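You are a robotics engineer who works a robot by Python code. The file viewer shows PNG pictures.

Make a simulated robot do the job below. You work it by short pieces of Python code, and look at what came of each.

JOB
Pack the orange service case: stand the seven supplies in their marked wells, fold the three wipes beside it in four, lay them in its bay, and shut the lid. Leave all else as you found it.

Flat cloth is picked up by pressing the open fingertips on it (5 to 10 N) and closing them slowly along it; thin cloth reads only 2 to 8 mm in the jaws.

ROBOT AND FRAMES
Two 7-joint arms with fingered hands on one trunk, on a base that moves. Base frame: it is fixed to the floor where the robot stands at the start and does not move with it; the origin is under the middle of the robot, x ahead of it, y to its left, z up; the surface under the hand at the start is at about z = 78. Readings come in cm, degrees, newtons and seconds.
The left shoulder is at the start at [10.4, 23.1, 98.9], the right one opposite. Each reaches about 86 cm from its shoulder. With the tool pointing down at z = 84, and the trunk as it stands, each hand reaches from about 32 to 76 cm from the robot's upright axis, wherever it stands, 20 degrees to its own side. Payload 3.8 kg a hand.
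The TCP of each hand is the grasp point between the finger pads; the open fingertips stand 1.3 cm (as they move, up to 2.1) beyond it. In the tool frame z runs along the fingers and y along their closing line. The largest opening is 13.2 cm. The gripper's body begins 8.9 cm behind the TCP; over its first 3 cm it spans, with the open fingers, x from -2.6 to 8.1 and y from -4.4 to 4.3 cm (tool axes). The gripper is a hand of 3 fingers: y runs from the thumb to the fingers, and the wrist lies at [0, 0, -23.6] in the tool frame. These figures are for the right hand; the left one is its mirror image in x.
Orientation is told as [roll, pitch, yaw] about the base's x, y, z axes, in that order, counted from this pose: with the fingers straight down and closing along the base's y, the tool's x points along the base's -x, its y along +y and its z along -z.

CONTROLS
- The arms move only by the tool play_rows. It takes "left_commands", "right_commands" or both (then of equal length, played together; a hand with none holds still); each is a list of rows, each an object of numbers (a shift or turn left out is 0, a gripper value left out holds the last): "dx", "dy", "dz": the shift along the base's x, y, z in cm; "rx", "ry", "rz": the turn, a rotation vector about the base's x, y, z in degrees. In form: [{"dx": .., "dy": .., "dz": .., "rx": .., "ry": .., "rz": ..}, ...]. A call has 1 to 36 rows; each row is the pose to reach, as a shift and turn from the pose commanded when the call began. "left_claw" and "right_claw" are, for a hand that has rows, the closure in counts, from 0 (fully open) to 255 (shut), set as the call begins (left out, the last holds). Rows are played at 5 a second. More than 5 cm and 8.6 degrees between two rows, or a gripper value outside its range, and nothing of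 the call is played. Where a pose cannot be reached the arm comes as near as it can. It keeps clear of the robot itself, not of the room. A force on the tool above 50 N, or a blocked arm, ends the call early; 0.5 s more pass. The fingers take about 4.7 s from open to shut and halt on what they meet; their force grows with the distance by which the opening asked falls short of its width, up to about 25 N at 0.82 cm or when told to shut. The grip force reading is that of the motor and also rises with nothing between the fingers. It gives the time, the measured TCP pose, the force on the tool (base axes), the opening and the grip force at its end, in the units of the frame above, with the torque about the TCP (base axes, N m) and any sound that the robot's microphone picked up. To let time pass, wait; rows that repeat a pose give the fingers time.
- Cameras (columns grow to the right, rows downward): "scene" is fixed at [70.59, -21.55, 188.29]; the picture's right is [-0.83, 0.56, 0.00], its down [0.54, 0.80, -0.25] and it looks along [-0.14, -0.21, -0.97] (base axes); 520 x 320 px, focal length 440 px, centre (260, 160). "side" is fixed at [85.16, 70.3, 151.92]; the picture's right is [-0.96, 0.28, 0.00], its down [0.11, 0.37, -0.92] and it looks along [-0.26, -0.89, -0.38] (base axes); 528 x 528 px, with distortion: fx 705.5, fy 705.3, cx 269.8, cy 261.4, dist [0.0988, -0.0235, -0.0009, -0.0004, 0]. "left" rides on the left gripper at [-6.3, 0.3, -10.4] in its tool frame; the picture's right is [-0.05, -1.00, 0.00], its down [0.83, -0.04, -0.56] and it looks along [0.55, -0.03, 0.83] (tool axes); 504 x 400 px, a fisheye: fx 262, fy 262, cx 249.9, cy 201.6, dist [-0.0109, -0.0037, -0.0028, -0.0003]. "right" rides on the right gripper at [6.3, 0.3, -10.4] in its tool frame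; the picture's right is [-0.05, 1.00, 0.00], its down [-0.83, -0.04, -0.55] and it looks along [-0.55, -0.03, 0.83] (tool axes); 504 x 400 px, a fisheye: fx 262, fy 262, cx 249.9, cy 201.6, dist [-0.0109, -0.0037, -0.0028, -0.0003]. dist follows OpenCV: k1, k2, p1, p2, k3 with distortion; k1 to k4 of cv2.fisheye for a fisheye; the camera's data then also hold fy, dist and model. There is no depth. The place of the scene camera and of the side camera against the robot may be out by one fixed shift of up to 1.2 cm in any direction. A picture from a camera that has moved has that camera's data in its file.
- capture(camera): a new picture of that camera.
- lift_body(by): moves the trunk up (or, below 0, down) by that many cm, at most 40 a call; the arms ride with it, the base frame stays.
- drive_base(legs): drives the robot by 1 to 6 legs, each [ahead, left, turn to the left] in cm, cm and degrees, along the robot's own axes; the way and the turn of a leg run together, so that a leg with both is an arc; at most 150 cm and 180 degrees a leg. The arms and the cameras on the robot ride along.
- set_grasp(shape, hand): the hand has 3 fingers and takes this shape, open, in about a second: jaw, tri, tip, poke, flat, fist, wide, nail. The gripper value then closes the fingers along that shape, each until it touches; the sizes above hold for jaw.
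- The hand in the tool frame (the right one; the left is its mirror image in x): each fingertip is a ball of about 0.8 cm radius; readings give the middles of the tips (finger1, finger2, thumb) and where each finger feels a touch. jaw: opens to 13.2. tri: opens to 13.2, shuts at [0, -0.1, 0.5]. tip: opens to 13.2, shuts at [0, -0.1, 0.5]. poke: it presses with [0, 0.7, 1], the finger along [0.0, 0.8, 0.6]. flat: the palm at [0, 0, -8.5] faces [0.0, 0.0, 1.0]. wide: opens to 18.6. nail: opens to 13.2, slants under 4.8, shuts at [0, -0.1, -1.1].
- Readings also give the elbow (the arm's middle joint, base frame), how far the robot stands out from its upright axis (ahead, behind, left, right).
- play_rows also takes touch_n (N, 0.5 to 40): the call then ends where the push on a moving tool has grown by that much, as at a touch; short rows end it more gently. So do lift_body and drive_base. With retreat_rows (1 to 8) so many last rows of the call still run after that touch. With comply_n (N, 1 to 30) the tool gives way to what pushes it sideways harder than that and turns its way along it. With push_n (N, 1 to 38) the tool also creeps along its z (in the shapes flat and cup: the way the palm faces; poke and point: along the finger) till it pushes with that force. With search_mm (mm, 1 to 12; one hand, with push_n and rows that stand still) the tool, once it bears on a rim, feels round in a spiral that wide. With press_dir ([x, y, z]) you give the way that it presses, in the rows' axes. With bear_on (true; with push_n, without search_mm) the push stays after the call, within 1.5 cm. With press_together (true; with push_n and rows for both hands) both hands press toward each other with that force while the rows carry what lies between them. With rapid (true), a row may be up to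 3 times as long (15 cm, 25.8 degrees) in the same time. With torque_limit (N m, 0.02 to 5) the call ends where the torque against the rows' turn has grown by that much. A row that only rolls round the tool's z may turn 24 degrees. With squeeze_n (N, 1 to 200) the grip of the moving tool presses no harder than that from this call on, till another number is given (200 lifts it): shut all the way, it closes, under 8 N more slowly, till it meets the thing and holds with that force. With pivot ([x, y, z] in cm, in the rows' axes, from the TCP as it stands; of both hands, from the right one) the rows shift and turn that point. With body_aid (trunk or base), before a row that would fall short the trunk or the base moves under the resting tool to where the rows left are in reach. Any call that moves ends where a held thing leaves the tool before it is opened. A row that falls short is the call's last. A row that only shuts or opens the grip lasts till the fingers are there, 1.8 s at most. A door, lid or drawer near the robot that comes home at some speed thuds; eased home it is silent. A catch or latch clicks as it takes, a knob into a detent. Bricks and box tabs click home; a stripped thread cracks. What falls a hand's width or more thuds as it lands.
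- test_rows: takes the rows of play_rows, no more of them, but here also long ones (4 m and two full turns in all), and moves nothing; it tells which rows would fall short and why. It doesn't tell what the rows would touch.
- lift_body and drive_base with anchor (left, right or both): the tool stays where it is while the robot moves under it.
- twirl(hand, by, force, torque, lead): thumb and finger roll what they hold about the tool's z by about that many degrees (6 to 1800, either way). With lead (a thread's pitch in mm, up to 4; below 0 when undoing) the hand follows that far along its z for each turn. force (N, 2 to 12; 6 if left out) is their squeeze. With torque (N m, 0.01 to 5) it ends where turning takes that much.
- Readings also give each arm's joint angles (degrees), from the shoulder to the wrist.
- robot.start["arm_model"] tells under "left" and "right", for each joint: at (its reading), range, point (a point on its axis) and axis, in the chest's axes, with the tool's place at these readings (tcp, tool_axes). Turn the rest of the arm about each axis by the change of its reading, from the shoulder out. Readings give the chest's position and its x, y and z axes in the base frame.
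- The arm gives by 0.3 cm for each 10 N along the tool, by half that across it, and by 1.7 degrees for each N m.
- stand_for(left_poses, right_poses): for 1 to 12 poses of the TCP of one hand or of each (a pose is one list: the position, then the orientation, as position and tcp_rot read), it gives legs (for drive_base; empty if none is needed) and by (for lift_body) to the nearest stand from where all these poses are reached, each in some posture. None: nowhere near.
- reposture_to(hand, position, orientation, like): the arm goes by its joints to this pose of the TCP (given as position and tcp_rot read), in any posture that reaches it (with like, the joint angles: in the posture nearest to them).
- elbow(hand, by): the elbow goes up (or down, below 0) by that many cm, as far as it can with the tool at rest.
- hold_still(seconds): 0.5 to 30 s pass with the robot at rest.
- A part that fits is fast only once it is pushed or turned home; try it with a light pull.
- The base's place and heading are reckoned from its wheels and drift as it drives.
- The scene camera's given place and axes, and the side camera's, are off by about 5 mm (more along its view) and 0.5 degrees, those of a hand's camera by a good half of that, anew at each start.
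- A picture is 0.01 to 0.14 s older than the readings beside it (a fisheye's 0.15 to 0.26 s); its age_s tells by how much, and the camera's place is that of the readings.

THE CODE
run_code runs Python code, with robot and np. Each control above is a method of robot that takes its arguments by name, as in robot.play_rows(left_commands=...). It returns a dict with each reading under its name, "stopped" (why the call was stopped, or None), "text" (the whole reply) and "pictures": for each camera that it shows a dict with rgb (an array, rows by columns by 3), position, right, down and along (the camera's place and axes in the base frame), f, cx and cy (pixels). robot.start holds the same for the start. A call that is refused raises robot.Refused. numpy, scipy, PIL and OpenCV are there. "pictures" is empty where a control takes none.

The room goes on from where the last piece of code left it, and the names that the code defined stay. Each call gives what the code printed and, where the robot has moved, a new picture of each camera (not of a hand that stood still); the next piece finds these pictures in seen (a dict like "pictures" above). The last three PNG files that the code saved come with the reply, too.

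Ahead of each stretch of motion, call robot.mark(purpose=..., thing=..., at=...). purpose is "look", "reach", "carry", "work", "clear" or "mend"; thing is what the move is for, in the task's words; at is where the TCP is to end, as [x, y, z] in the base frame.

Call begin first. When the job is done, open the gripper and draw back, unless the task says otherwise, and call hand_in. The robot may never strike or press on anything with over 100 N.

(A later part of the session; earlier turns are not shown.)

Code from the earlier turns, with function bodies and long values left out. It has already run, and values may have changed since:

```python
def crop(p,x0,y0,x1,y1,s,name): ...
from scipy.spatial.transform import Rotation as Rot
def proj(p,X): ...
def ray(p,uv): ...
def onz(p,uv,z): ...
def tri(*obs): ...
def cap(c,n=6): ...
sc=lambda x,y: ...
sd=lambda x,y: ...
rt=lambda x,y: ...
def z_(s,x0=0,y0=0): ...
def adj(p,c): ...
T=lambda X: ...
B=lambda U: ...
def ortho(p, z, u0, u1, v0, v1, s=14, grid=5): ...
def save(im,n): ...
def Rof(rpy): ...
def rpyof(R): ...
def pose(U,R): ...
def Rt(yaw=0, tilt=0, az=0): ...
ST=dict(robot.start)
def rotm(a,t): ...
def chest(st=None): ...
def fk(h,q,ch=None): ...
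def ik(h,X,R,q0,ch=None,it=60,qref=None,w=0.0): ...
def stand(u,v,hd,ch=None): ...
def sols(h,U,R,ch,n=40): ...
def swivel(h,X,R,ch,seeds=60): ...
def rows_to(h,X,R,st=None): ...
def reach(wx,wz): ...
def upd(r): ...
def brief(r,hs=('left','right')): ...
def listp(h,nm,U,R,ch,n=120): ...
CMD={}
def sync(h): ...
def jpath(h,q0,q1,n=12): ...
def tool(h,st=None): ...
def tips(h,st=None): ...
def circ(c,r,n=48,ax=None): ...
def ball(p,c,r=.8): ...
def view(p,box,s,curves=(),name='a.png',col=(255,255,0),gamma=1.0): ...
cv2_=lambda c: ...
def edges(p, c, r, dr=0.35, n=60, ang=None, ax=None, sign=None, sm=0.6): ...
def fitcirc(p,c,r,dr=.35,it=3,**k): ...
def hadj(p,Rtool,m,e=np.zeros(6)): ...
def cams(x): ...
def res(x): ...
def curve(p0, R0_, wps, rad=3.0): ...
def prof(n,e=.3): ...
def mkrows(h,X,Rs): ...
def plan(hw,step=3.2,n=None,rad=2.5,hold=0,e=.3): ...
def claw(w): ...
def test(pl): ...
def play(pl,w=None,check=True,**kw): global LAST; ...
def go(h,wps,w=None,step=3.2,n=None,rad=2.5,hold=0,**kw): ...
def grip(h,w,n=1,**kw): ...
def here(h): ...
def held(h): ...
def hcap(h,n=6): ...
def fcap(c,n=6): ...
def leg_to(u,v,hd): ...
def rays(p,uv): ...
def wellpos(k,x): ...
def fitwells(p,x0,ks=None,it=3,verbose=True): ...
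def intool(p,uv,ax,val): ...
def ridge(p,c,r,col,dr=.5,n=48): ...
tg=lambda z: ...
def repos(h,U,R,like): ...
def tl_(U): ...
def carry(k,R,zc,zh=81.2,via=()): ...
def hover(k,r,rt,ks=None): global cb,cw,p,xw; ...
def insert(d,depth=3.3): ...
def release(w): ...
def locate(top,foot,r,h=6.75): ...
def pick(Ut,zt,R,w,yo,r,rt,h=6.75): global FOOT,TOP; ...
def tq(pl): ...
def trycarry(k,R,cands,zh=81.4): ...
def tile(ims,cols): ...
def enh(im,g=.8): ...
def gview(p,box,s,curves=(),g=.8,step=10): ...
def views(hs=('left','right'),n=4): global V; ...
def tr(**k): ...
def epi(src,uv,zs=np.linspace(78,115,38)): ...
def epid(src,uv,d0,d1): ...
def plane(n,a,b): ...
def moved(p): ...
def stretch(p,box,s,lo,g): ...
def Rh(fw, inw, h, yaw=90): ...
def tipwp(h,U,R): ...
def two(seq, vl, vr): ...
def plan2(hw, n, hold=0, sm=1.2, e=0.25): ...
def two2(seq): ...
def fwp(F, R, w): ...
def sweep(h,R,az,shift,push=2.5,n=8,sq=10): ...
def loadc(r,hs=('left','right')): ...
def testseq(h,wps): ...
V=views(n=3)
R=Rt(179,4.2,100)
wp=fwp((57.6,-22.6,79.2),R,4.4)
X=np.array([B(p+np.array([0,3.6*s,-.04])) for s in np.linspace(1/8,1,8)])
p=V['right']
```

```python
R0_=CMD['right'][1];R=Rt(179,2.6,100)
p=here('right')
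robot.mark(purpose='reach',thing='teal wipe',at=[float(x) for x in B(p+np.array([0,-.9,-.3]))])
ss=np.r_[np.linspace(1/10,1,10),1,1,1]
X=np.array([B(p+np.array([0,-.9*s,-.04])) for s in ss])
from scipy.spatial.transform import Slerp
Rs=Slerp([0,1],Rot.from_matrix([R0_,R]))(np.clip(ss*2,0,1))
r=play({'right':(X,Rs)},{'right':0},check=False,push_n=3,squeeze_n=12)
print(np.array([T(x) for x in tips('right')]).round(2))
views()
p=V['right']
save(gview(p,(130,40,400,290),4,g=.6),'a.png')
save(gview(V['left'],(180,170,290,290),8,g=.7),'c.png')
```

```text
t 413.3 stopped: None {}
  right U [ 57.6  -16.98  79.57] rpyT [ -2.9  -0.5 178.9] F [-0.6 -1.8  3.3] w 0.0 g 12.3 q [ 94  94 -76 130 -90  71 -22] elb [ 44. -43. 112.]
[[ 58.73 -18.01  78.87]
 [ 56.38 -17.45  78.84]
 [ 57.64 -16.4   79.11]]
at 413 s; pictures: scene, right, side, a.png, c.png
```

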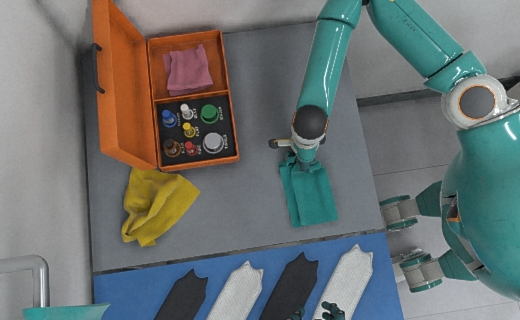

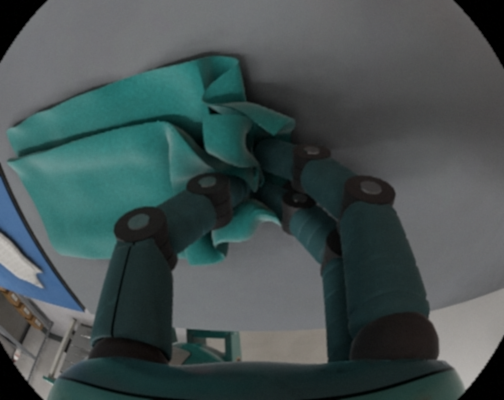

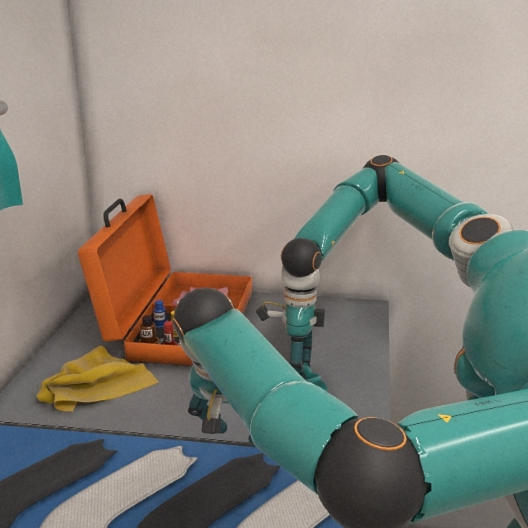

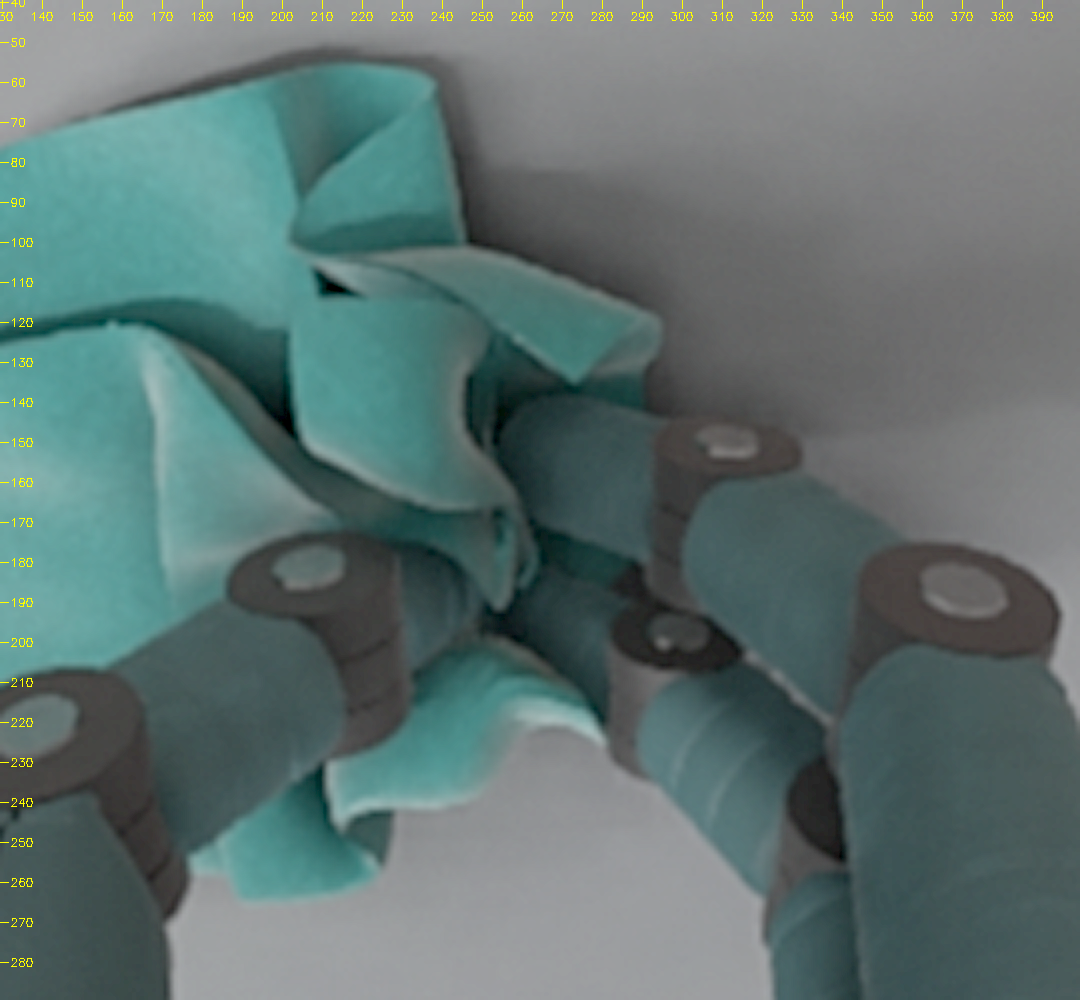

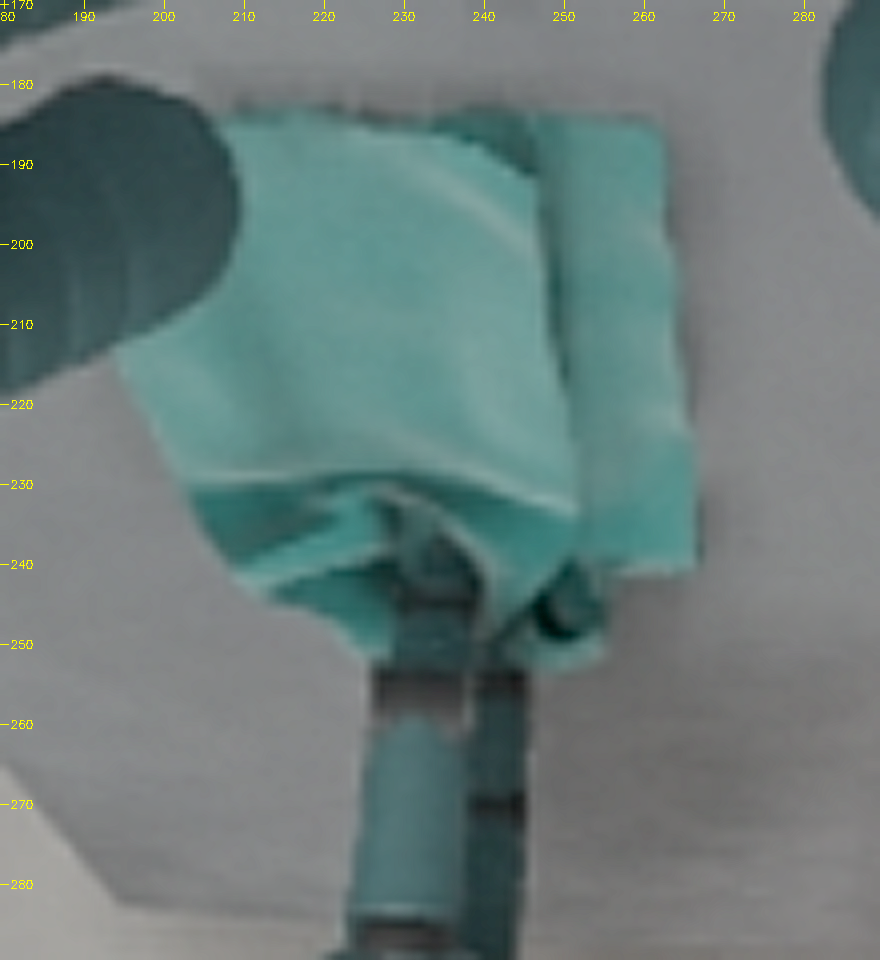

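```python
U=(57.6,-15.6,84.5);R=Rt(179,5,-90)
robot.mark(purpose='work',thing='teal wipe',at=[float(x) for x in B(U)])
r=go('right',[((57.6,-16.9,82),Rt(179,0,-90)),(U,R)],n=6,squeeze_n=14)
print(np.array([T(x) for x in tips('right')]).round(2))
views()
p=V['right']
save(gview(p,(60,20,400,320),3,g=.6,step=20),'a.png')
save(enh(ortho(V['scene'],78,45,70,-28,6,30,2),.7),'b.png')
save(gview(V['left'],(180,170,290,290),8,g=.7),'c.png')
```

```text
t 415.0 stopped: None {}
  right U [ 57.67 -15.6   84.47] rpyT [  5.    0.2 178.9] F [-0.4 -0.4 -0.4] w 0.0 g 13.8 q [102  88 -73 131 -86  86 -14] elb [ 47. -41. 112.]
[[ 58.87 -16.38  84.01]
 [ 56.45 -16.17  83.8 ]
 [ 57.61 -15.09  83.97]]
at 415 s; pictures: scene, right, side, a.png, b.png, c.png
```

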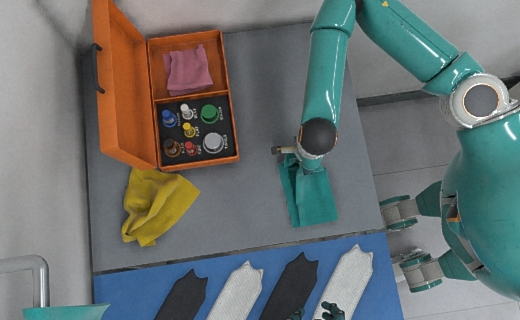

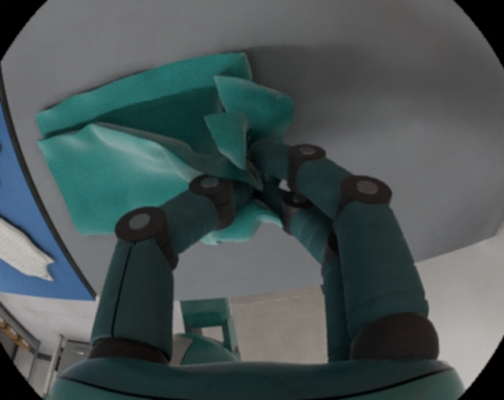

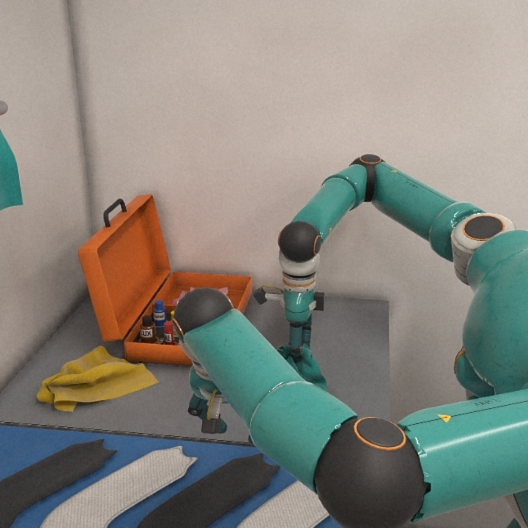

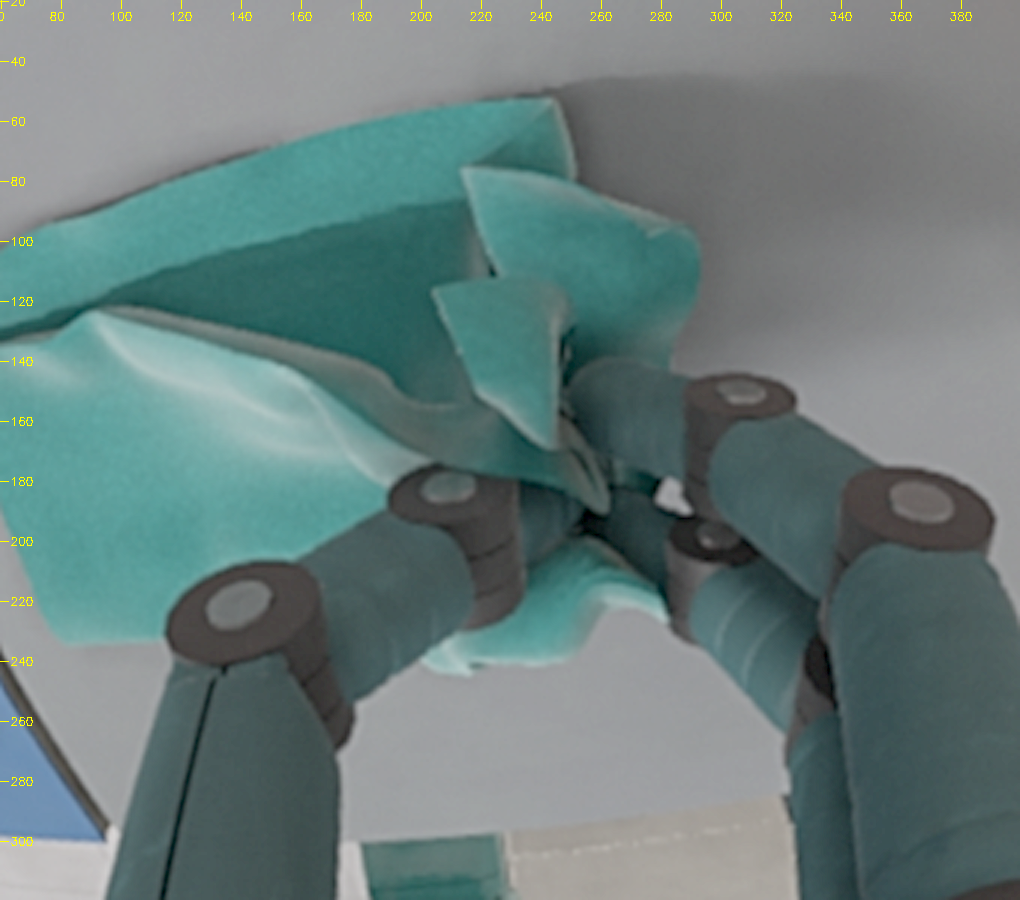

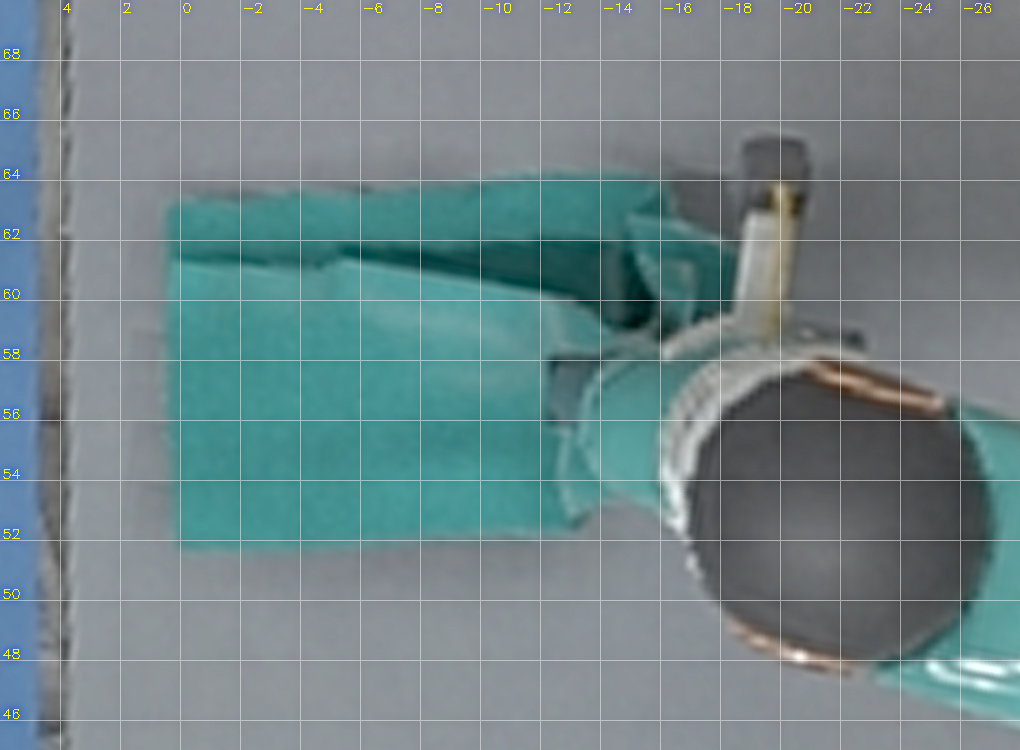

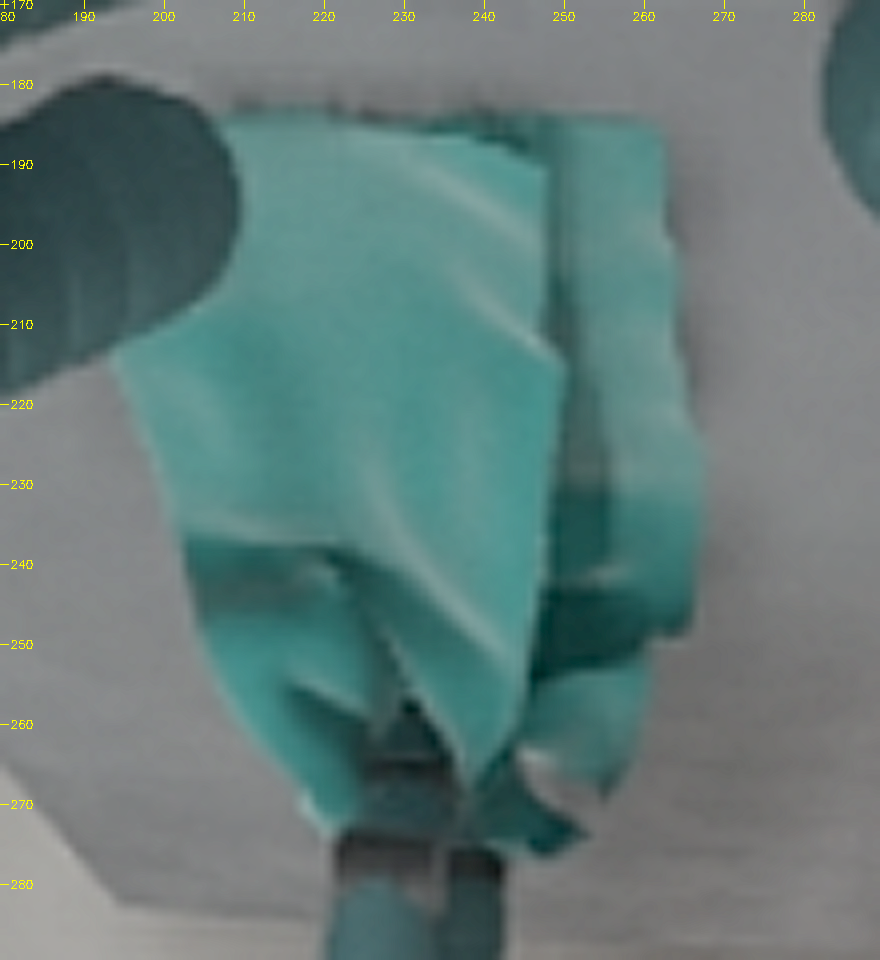

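```python
wps=[((57.6,-13,85.8),Rt(179,11,-90)),((57.6,-9.3,85.9),Rt(179,18,-90)),((57.6,-5.8,84),Rt(179,24,-90)),((57.6,-4.3,82.3),Rt(179,27,-90))]
robot.mark(purpose='work',thing='teal wipe',at=[float(x) for x in B(wps[-1][0])])
r=go('right',wps,n=12)
print(np.array([T(x) for x in tips('right')]).round(2))
views()
p=V['right']
save(gview(p,(100,20,440,320),3,g=.6,step=20),'a.png')
save(enh(ortho(V['scene'],78,45,70,-28,6,30,2),.7),'b.png')
save(gview(V['left'],(180,160,290,280),8,g=.7),'c.png')
```

```text
t 418.0 stopped: None {}
  right U [57.64 -4.29 82.16] rpyT [ 27.    0.4 179.1] F [ 0.1 -0.3 -0.4] w 0.0 g 14.0 q [121  50 -94 114 -84  99   8] elb [ 58. -22. 112.]
[[58.85 -5.18 82.02]
 [56.42 -5.07 81.76]
 [57.58 -4.   81.51]]
at 418 s; pictures: scene, right, side, a.png, b.png, c.png
```

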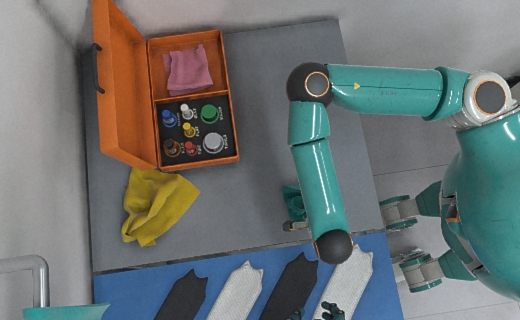

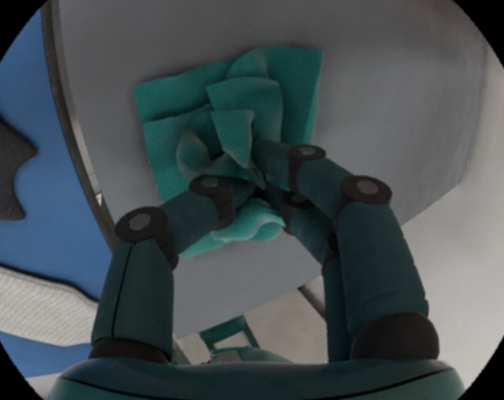

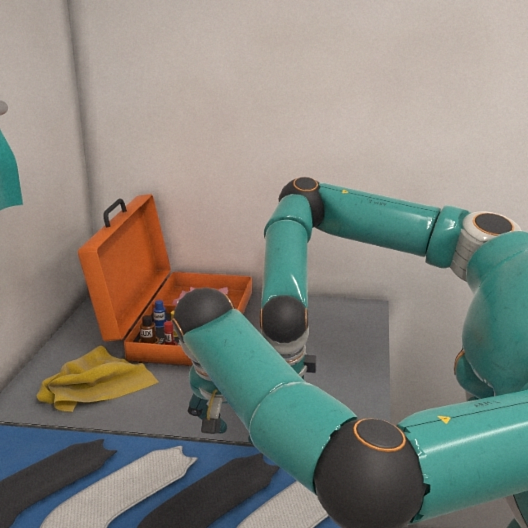

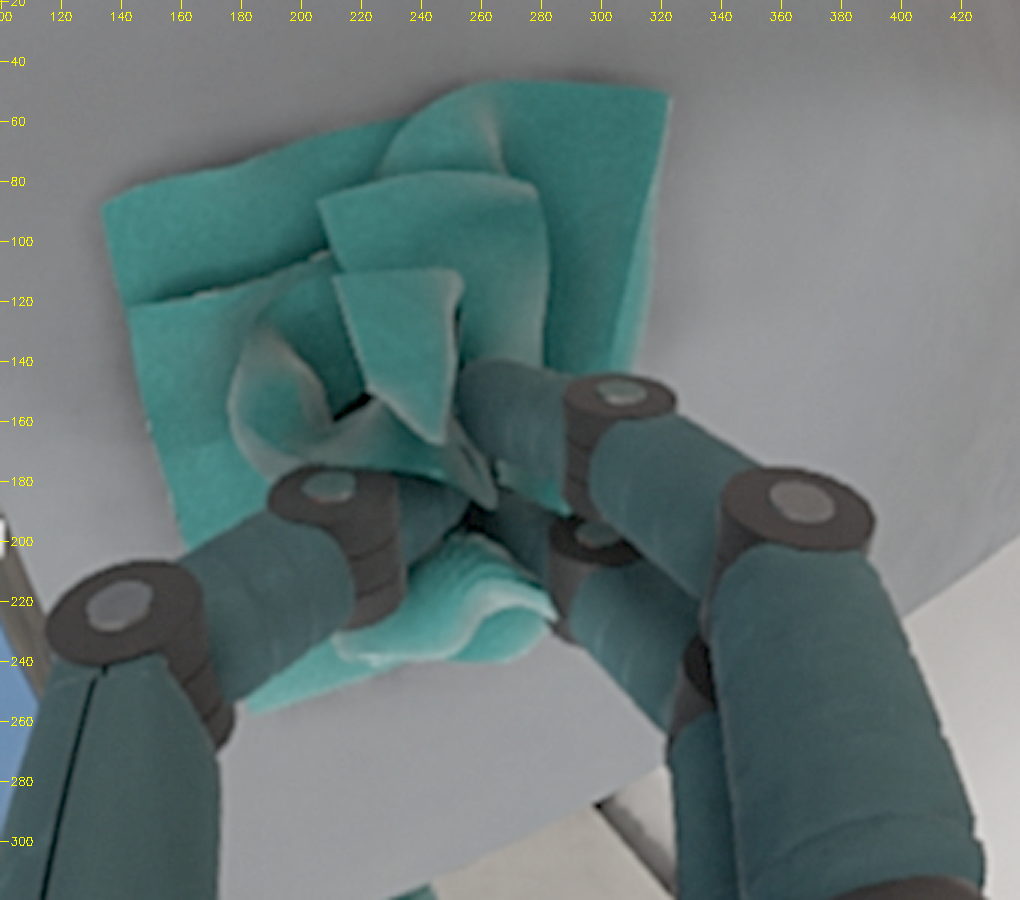

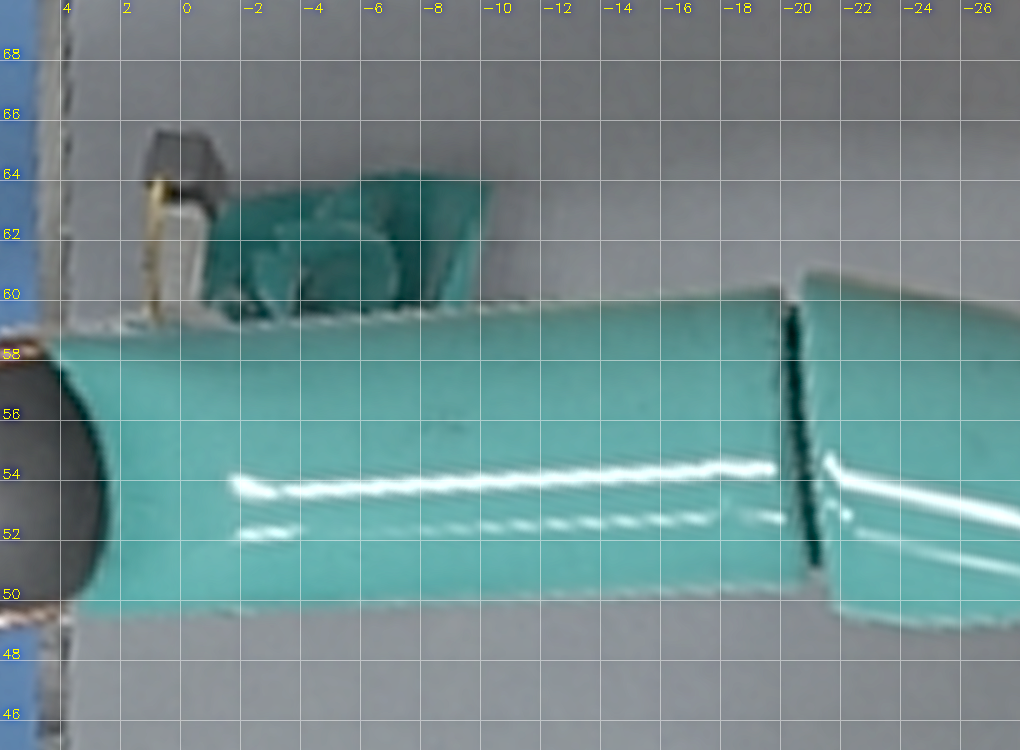

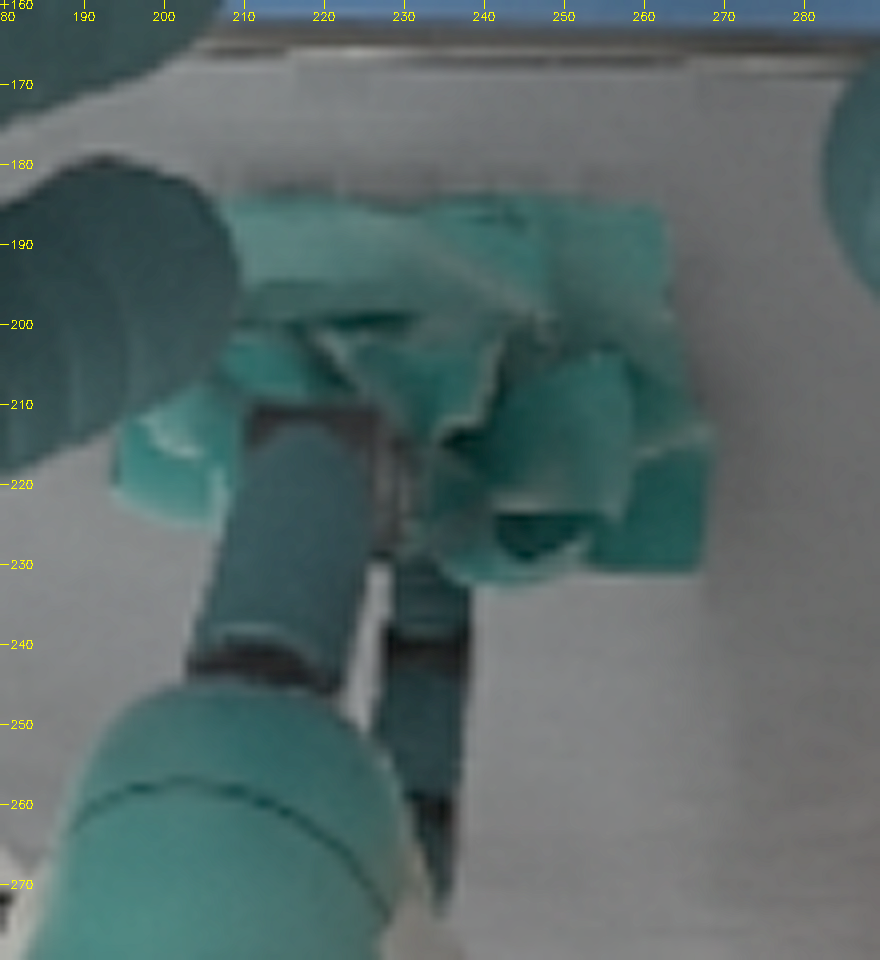

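```python
robot.mark(purpose='work',thing='teal wipe',at=[float(x) for x in B((57.6,2.2,80.8))])
r=go('right',[((57.6,-5.1,81.0),Rt(179,27,-90))],n=3)
r=go('right',[((57.6,-5.0,80.9),Rt(179,17,-90))],w=2.8,n=5,squeeze_n=200)
print(np.array([T(x) for x in tips('right')]).round(2))
views()
p=V['right']
save(gview(p,(100,20,440,320),3,g=.6,step=20),'a.png')
save(enh(ortho(p,78.5,48,68,-16,6,40,1),.7),'b.png')
save(gview(V['left'],(180,160,290,280),8,g=.7),'c.png')
```

```text
t 419.0 stopped: None {}
  right U [57.59 -5.08 80.91] rpyT [ 27.    0.3 179.2] F [0.5 0.3 0.3] w 0.0 g 14.2 q [119  50 -95 115 -86  98   8] elb [ 58. -23. 112.]
t 420.2 stopped: None {}
  right U [57.65 -4.97 80.85] rpyT [ 17.2   0.6 179.1] F [-0.1 -0.4  0. ] w 2.77 g 0.0 q [118  58 -92 120 -88  91   6] elb [ 57. -27. 112.]
[[58.81 -7.33 80.93]
 [56.45 -7.17 81.03]
 [57.73 -2.89 79.77]]
at 420 s; pictures: scene, right, side, a.png, b.png, c.png
```

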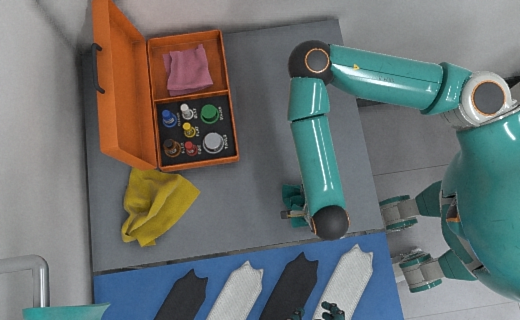

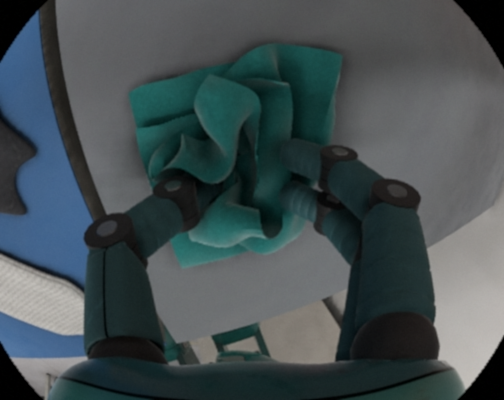

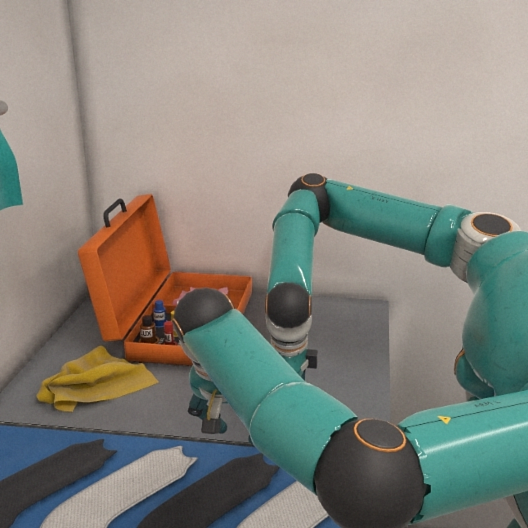

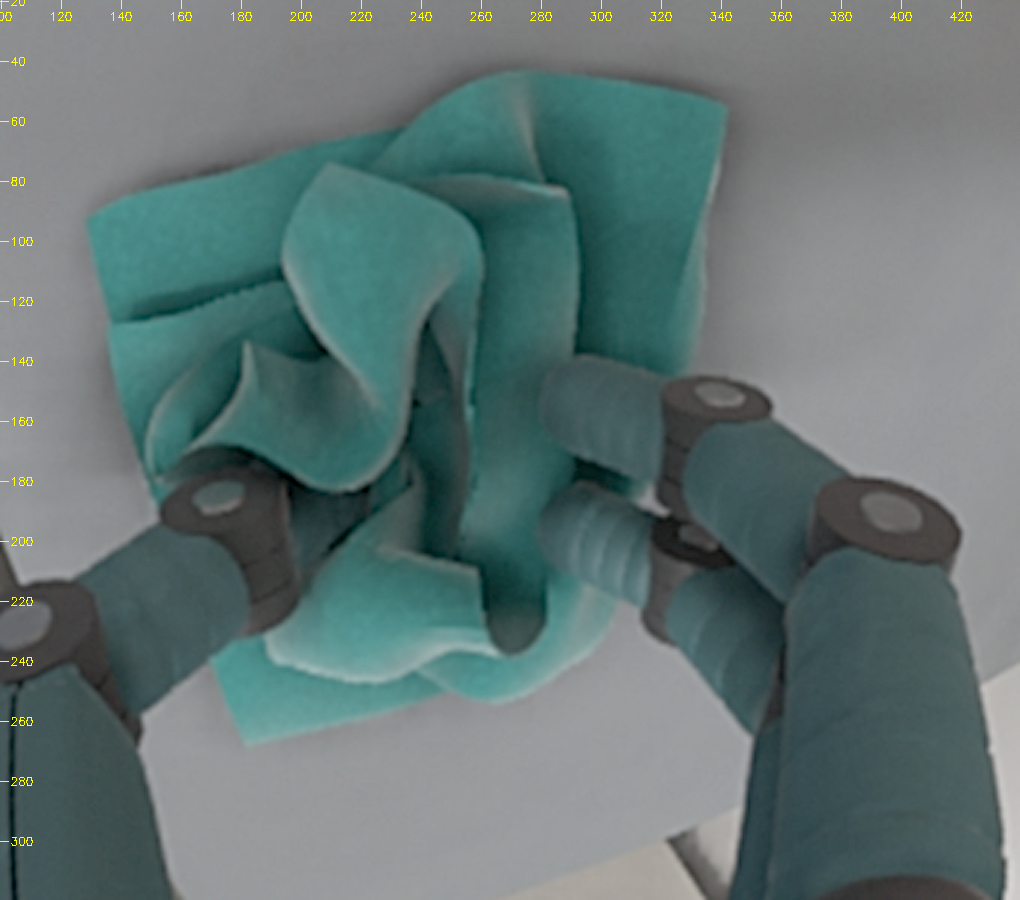

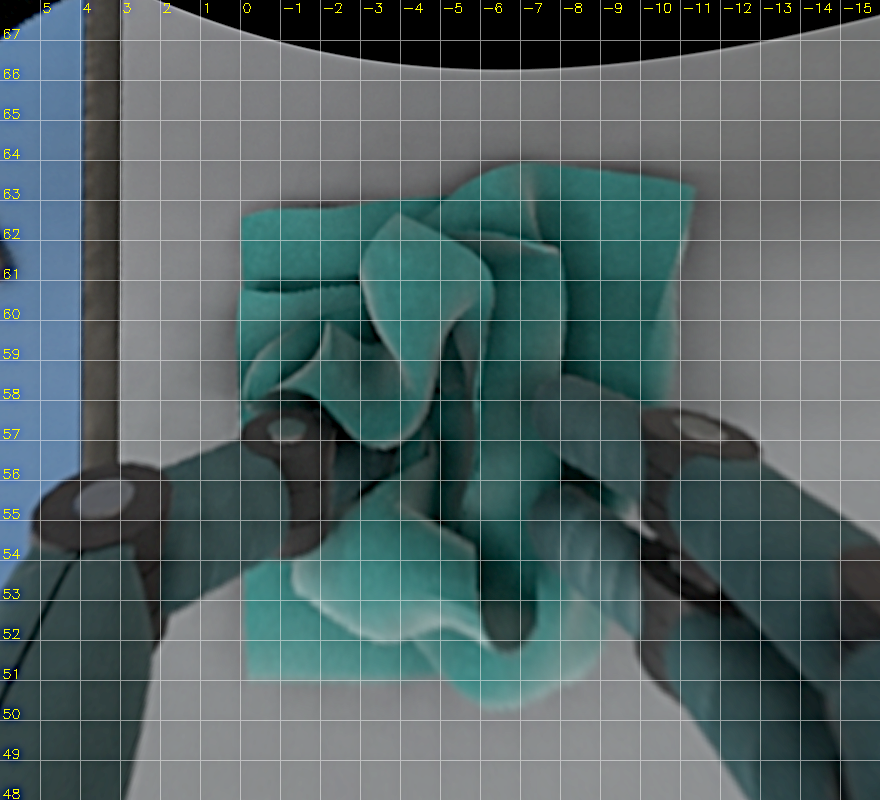

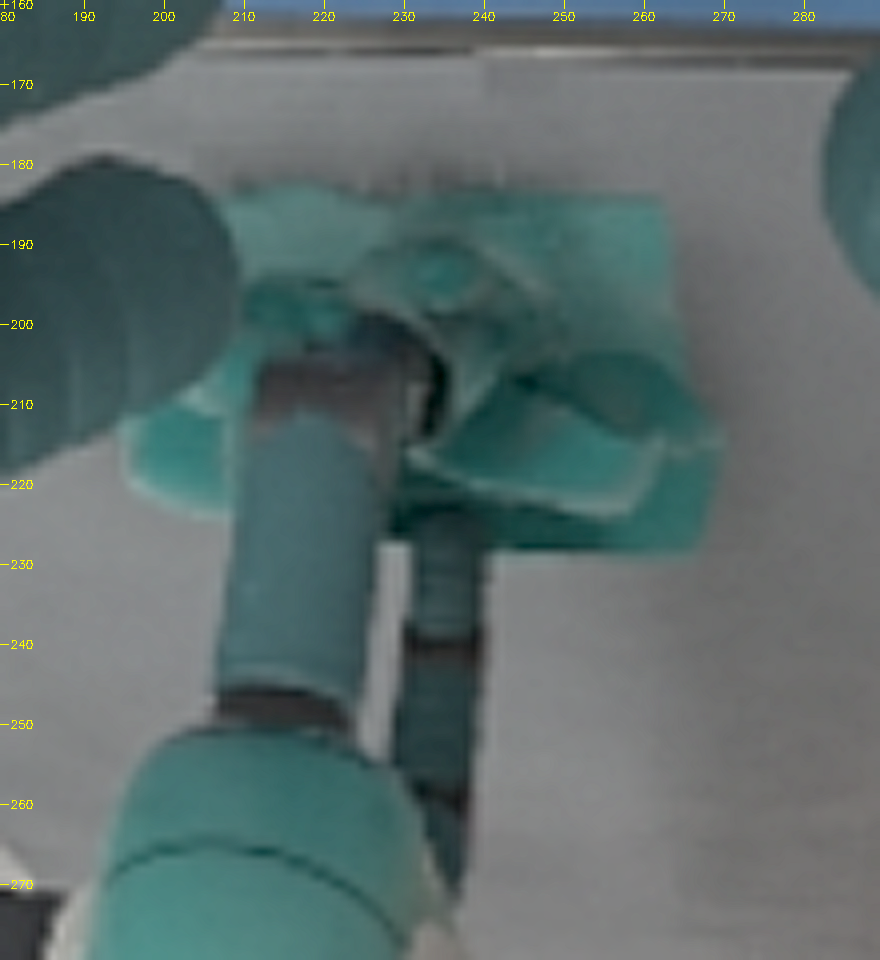

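```python
r=go('right',[((57.6,-5.9,80.8),Rt(179,8,-90)),((57.6,-6.3,80.3),Rt(179,4,-90))],w=4.6,n=5)
print(np.array([T(x) for x in tips('right')]).round(2))
r=go('right',[((57.6,-3,80.25),Rt(179,4,-90)),((57.6,1.2,80.15),Rt(179,2,-90)),((57.6,2.6,80.5),Rt(179,0,-90)),((57.6,2.2,83.5),Rt(179,0,-90))],w=2.6,n=12,rad=1)
print(np.array([T(x) for x in tips('right')]).round(2))
views()
p=V['right']
save(gview(p,(160,20,500,320),3,g=.6,step=20),'a.png')
save(enh(ortho(p,78.5,48,68,-16,6,40,1),.7),'b.png')
save(gview(V['left'],(180,160,290,280),8,g=.7),'c.png')
```

```text
t 421.6 stopped: None {}
  right U [57.61 -6.21 80.16] rpyT [  4.3   0.2 179. ] F [ 0.2 -0.1  0.4] w 4.56 g 0.0 q [112  70 -88 127 -91  80   0] elb [ 54. -33. 111.]
[[58.81 -9.37 79.74]
 [56.31 -9.36 79.85]
 [57.67 -3.05 79.56]]
t 424.3 stopped: None {}
  right U [57.61  2.27 83.37] rpyT [  0.2   0.4 179. ] F [ 0.1  0.  -0.3] w 1.22 g 0.2 q [116  58 -84 120 -87  80   6] elb [ 57. -27. 112.]
[[58.75  0.87 82.91]
 [56.38  0.9  82.9 ]
 [57.64  3.64 83.  ]]
at 424 s; pictures: scene, right, side, a.png, b.png, c.png
```

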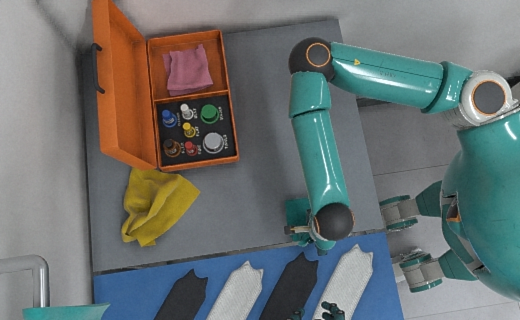

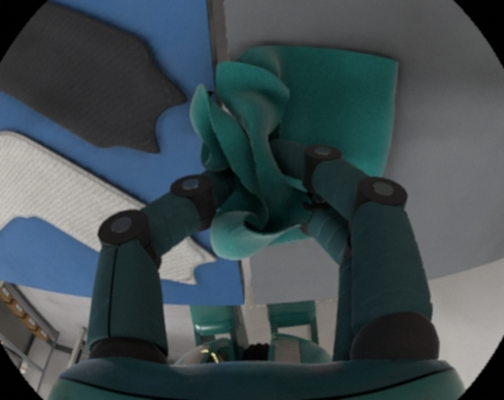

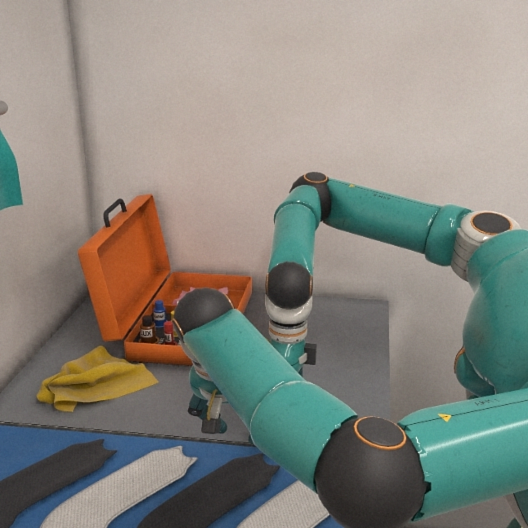

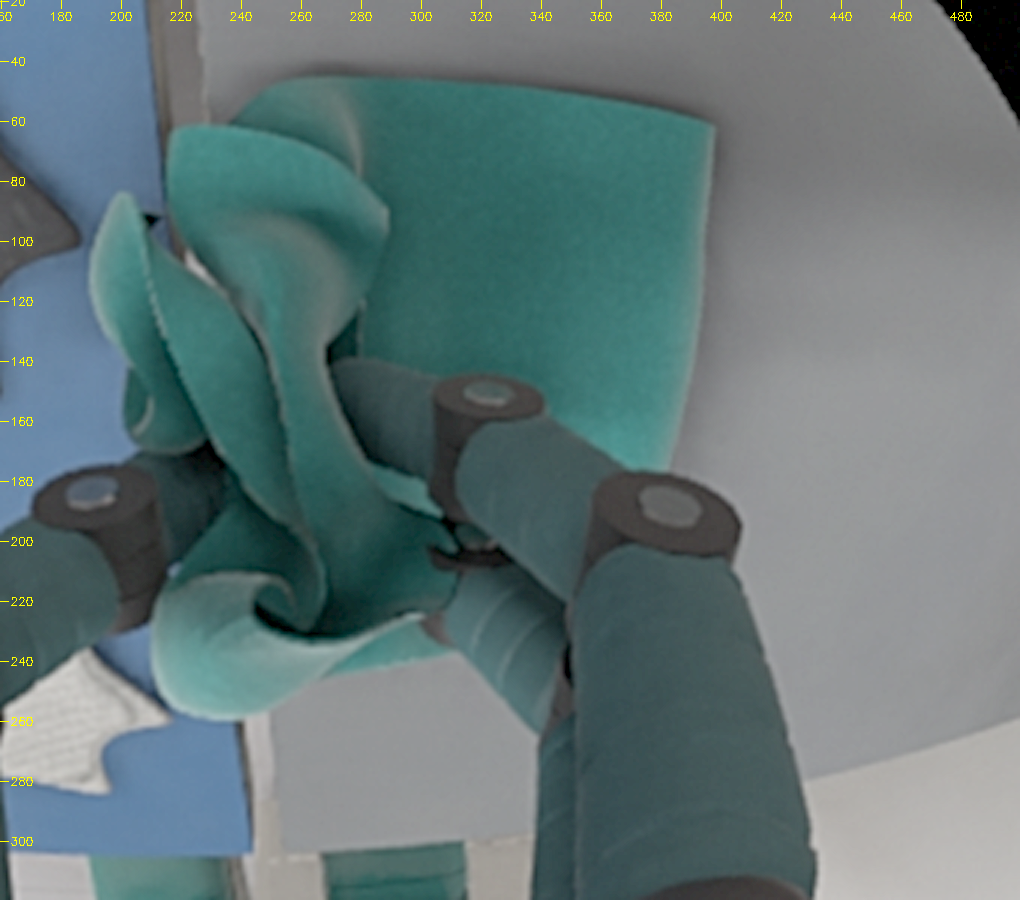

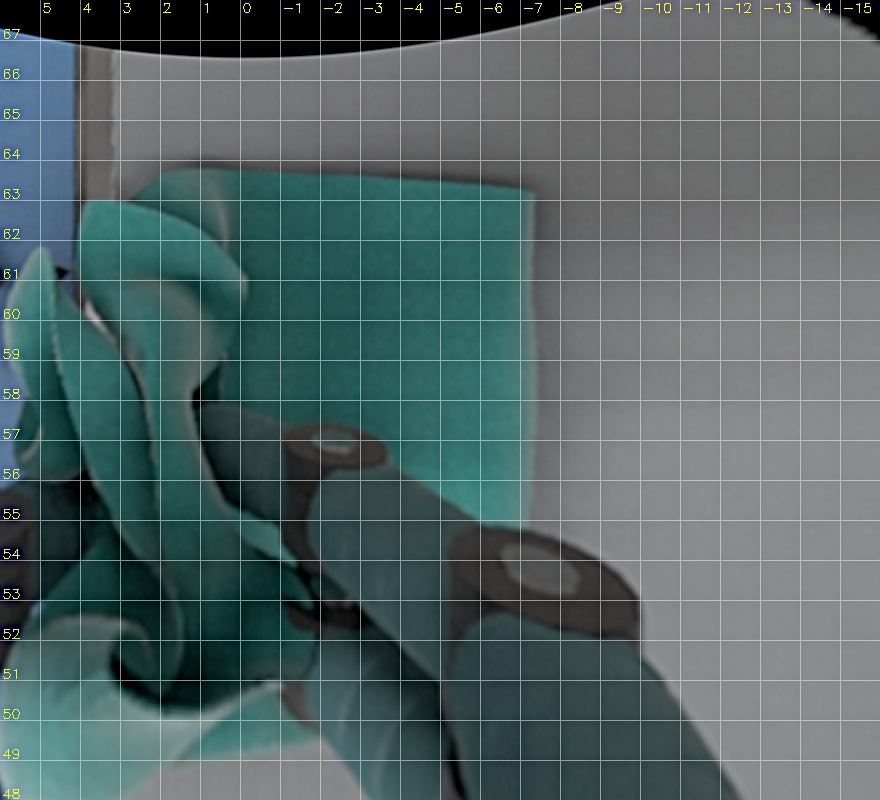

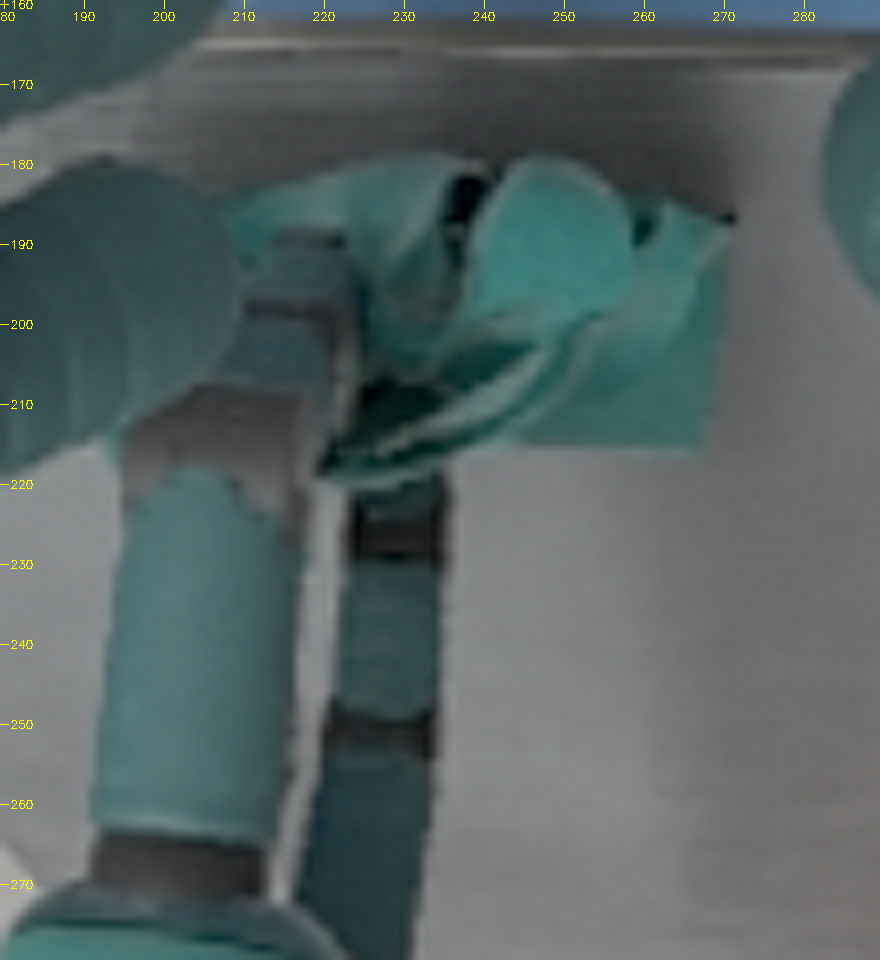

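```python
print([ (w,claw(w)) for w in (0,1,1.8,2.6,2.8,3.4,4.4,4.6,5.2)])
print(LAST['text'][:1500])
```

```text
[(0, 255), (1, 236), (1.8, 220), (2.6, 205), (2.8, 201), (3.4, 189), (4.4, 170), (4.6, 166), (5.2, 155)]
time: 424.3
left_position: [65.18, -9.46, 91.98]
left_tcp_rot: [2.9, 22.9, 60.5]
left_ft_force: [-0.2, 0.2, 0.1]
left_wrist_torque: [-0.02, -0.04, 0.03]
left_width: 3.41
left_grip_force: 0.1
left_shape: tri
left_fingertips: [[-1.18, 2.49, 0.46], [1.19, 2.51, 0.49], [0.04, -2.59, 0.4]]
left_joint angles: [113.2, 62.8, -71.9, 98.8, -64.9, 77.1, 47.8]
left_elbow: [62.4, 26.58, 111.91]
right_position: [53.17, -22.29, 83.37]
right_tcp_rot: [0.2, 0.4, 154.0]
right_ft_force: [0.1, 0.0, -0.3]
right_wrist_torque: [0.02, 0.03, -0.01]
right_width: 1.22
right_grip_force: 0.2
right_shape: tri
right_fingertips: [[1.16, 1.38, 0.47], [-1.21, 1.39, 0.47], [0.0, -1.37, 0.37]]
right_joint angles: [115.8, 58.2, -83.5, 120.4, -86.6, 80.4, 5.8]
right_elbow: [40.1, -48.68, 111.92]
right joints allow a turn about the tool's z of: [170.0, -170.0]
trunk travel left (down, up): [-37.0, 11.2]
robot x, y, heading: [15.53, -1.18, -17.6]
stands out: [58.0, 28.0, 47.0, 45.0]
chest position: [19.83, -2.38, 106.96]
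chest axes: [[0.848, -0.2675, -0.4575], [0.3008, 0.9537, 0.0], [0.4363, -0.1376, 0.8892]]
stops so far: 1
at 424 s; pictures: none, as the robot has not moved
```

```python
robot.mark(purpose='mend',thing='teal wipe',at=[float(x) for x in B((57.6,-4.9,81.6))])
r=grip('right',0,n=3,squeeze_n=12)
print(np.array([T(x) for x in tips('right')]).round(2))
wps=[((57.6,-1.2,87),Rt(179,3,-90)),((57.6,-7,88.6),Rt(179,4,-90)),((57.6,-12.2,86.6),Rt(179,6,-90))]
r=go('right',wps,n=10)
print(np.array([T(x) for x in tips('right')]).round(2))
views()
p=V['right']
save(gview(p,(60,20,400,320),3,g=.6,step=20),'a.png')
save(enh(ortho(V['scene'],78,45,70,-28,6,30,2),.7),'b.png')
save(gview(V['left'],(180,170,290,290),8,g=.7),'c.png')
```

```text
t 425.6 stopped: None {}
  right U [57.62  2.25 83.34] rpyT [  0.2   0.3 178.9] F [ 0.  -0.1 -0.3] w 0.63 g 12.2 q [116  58 -84 120 -87  80   6] elb [ 57. -27. 112.]
[[58.77  1.46 82.97]
 [56.35  1.37 82.96]
 [57.64  2.92 83.11]]
t 428.0 stopped: None {}
  right U [ 57.65 -12.19  86.46] rpyT [  6.    0.3 179.1] F [-0.3 -0.1 -0.2] w 0.48 g 11.9 q [115  82 -83 130 -83  86  -9] elb [ 50. -38. 114.]
[[ 58.81 -13.01  86.17]
 [ 56.39 -13.1   86.17]
 [ 57.66 -11.55  86.24]]
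at 428 s; pictures: scene, right, side, a.png, b.png, c.png
```

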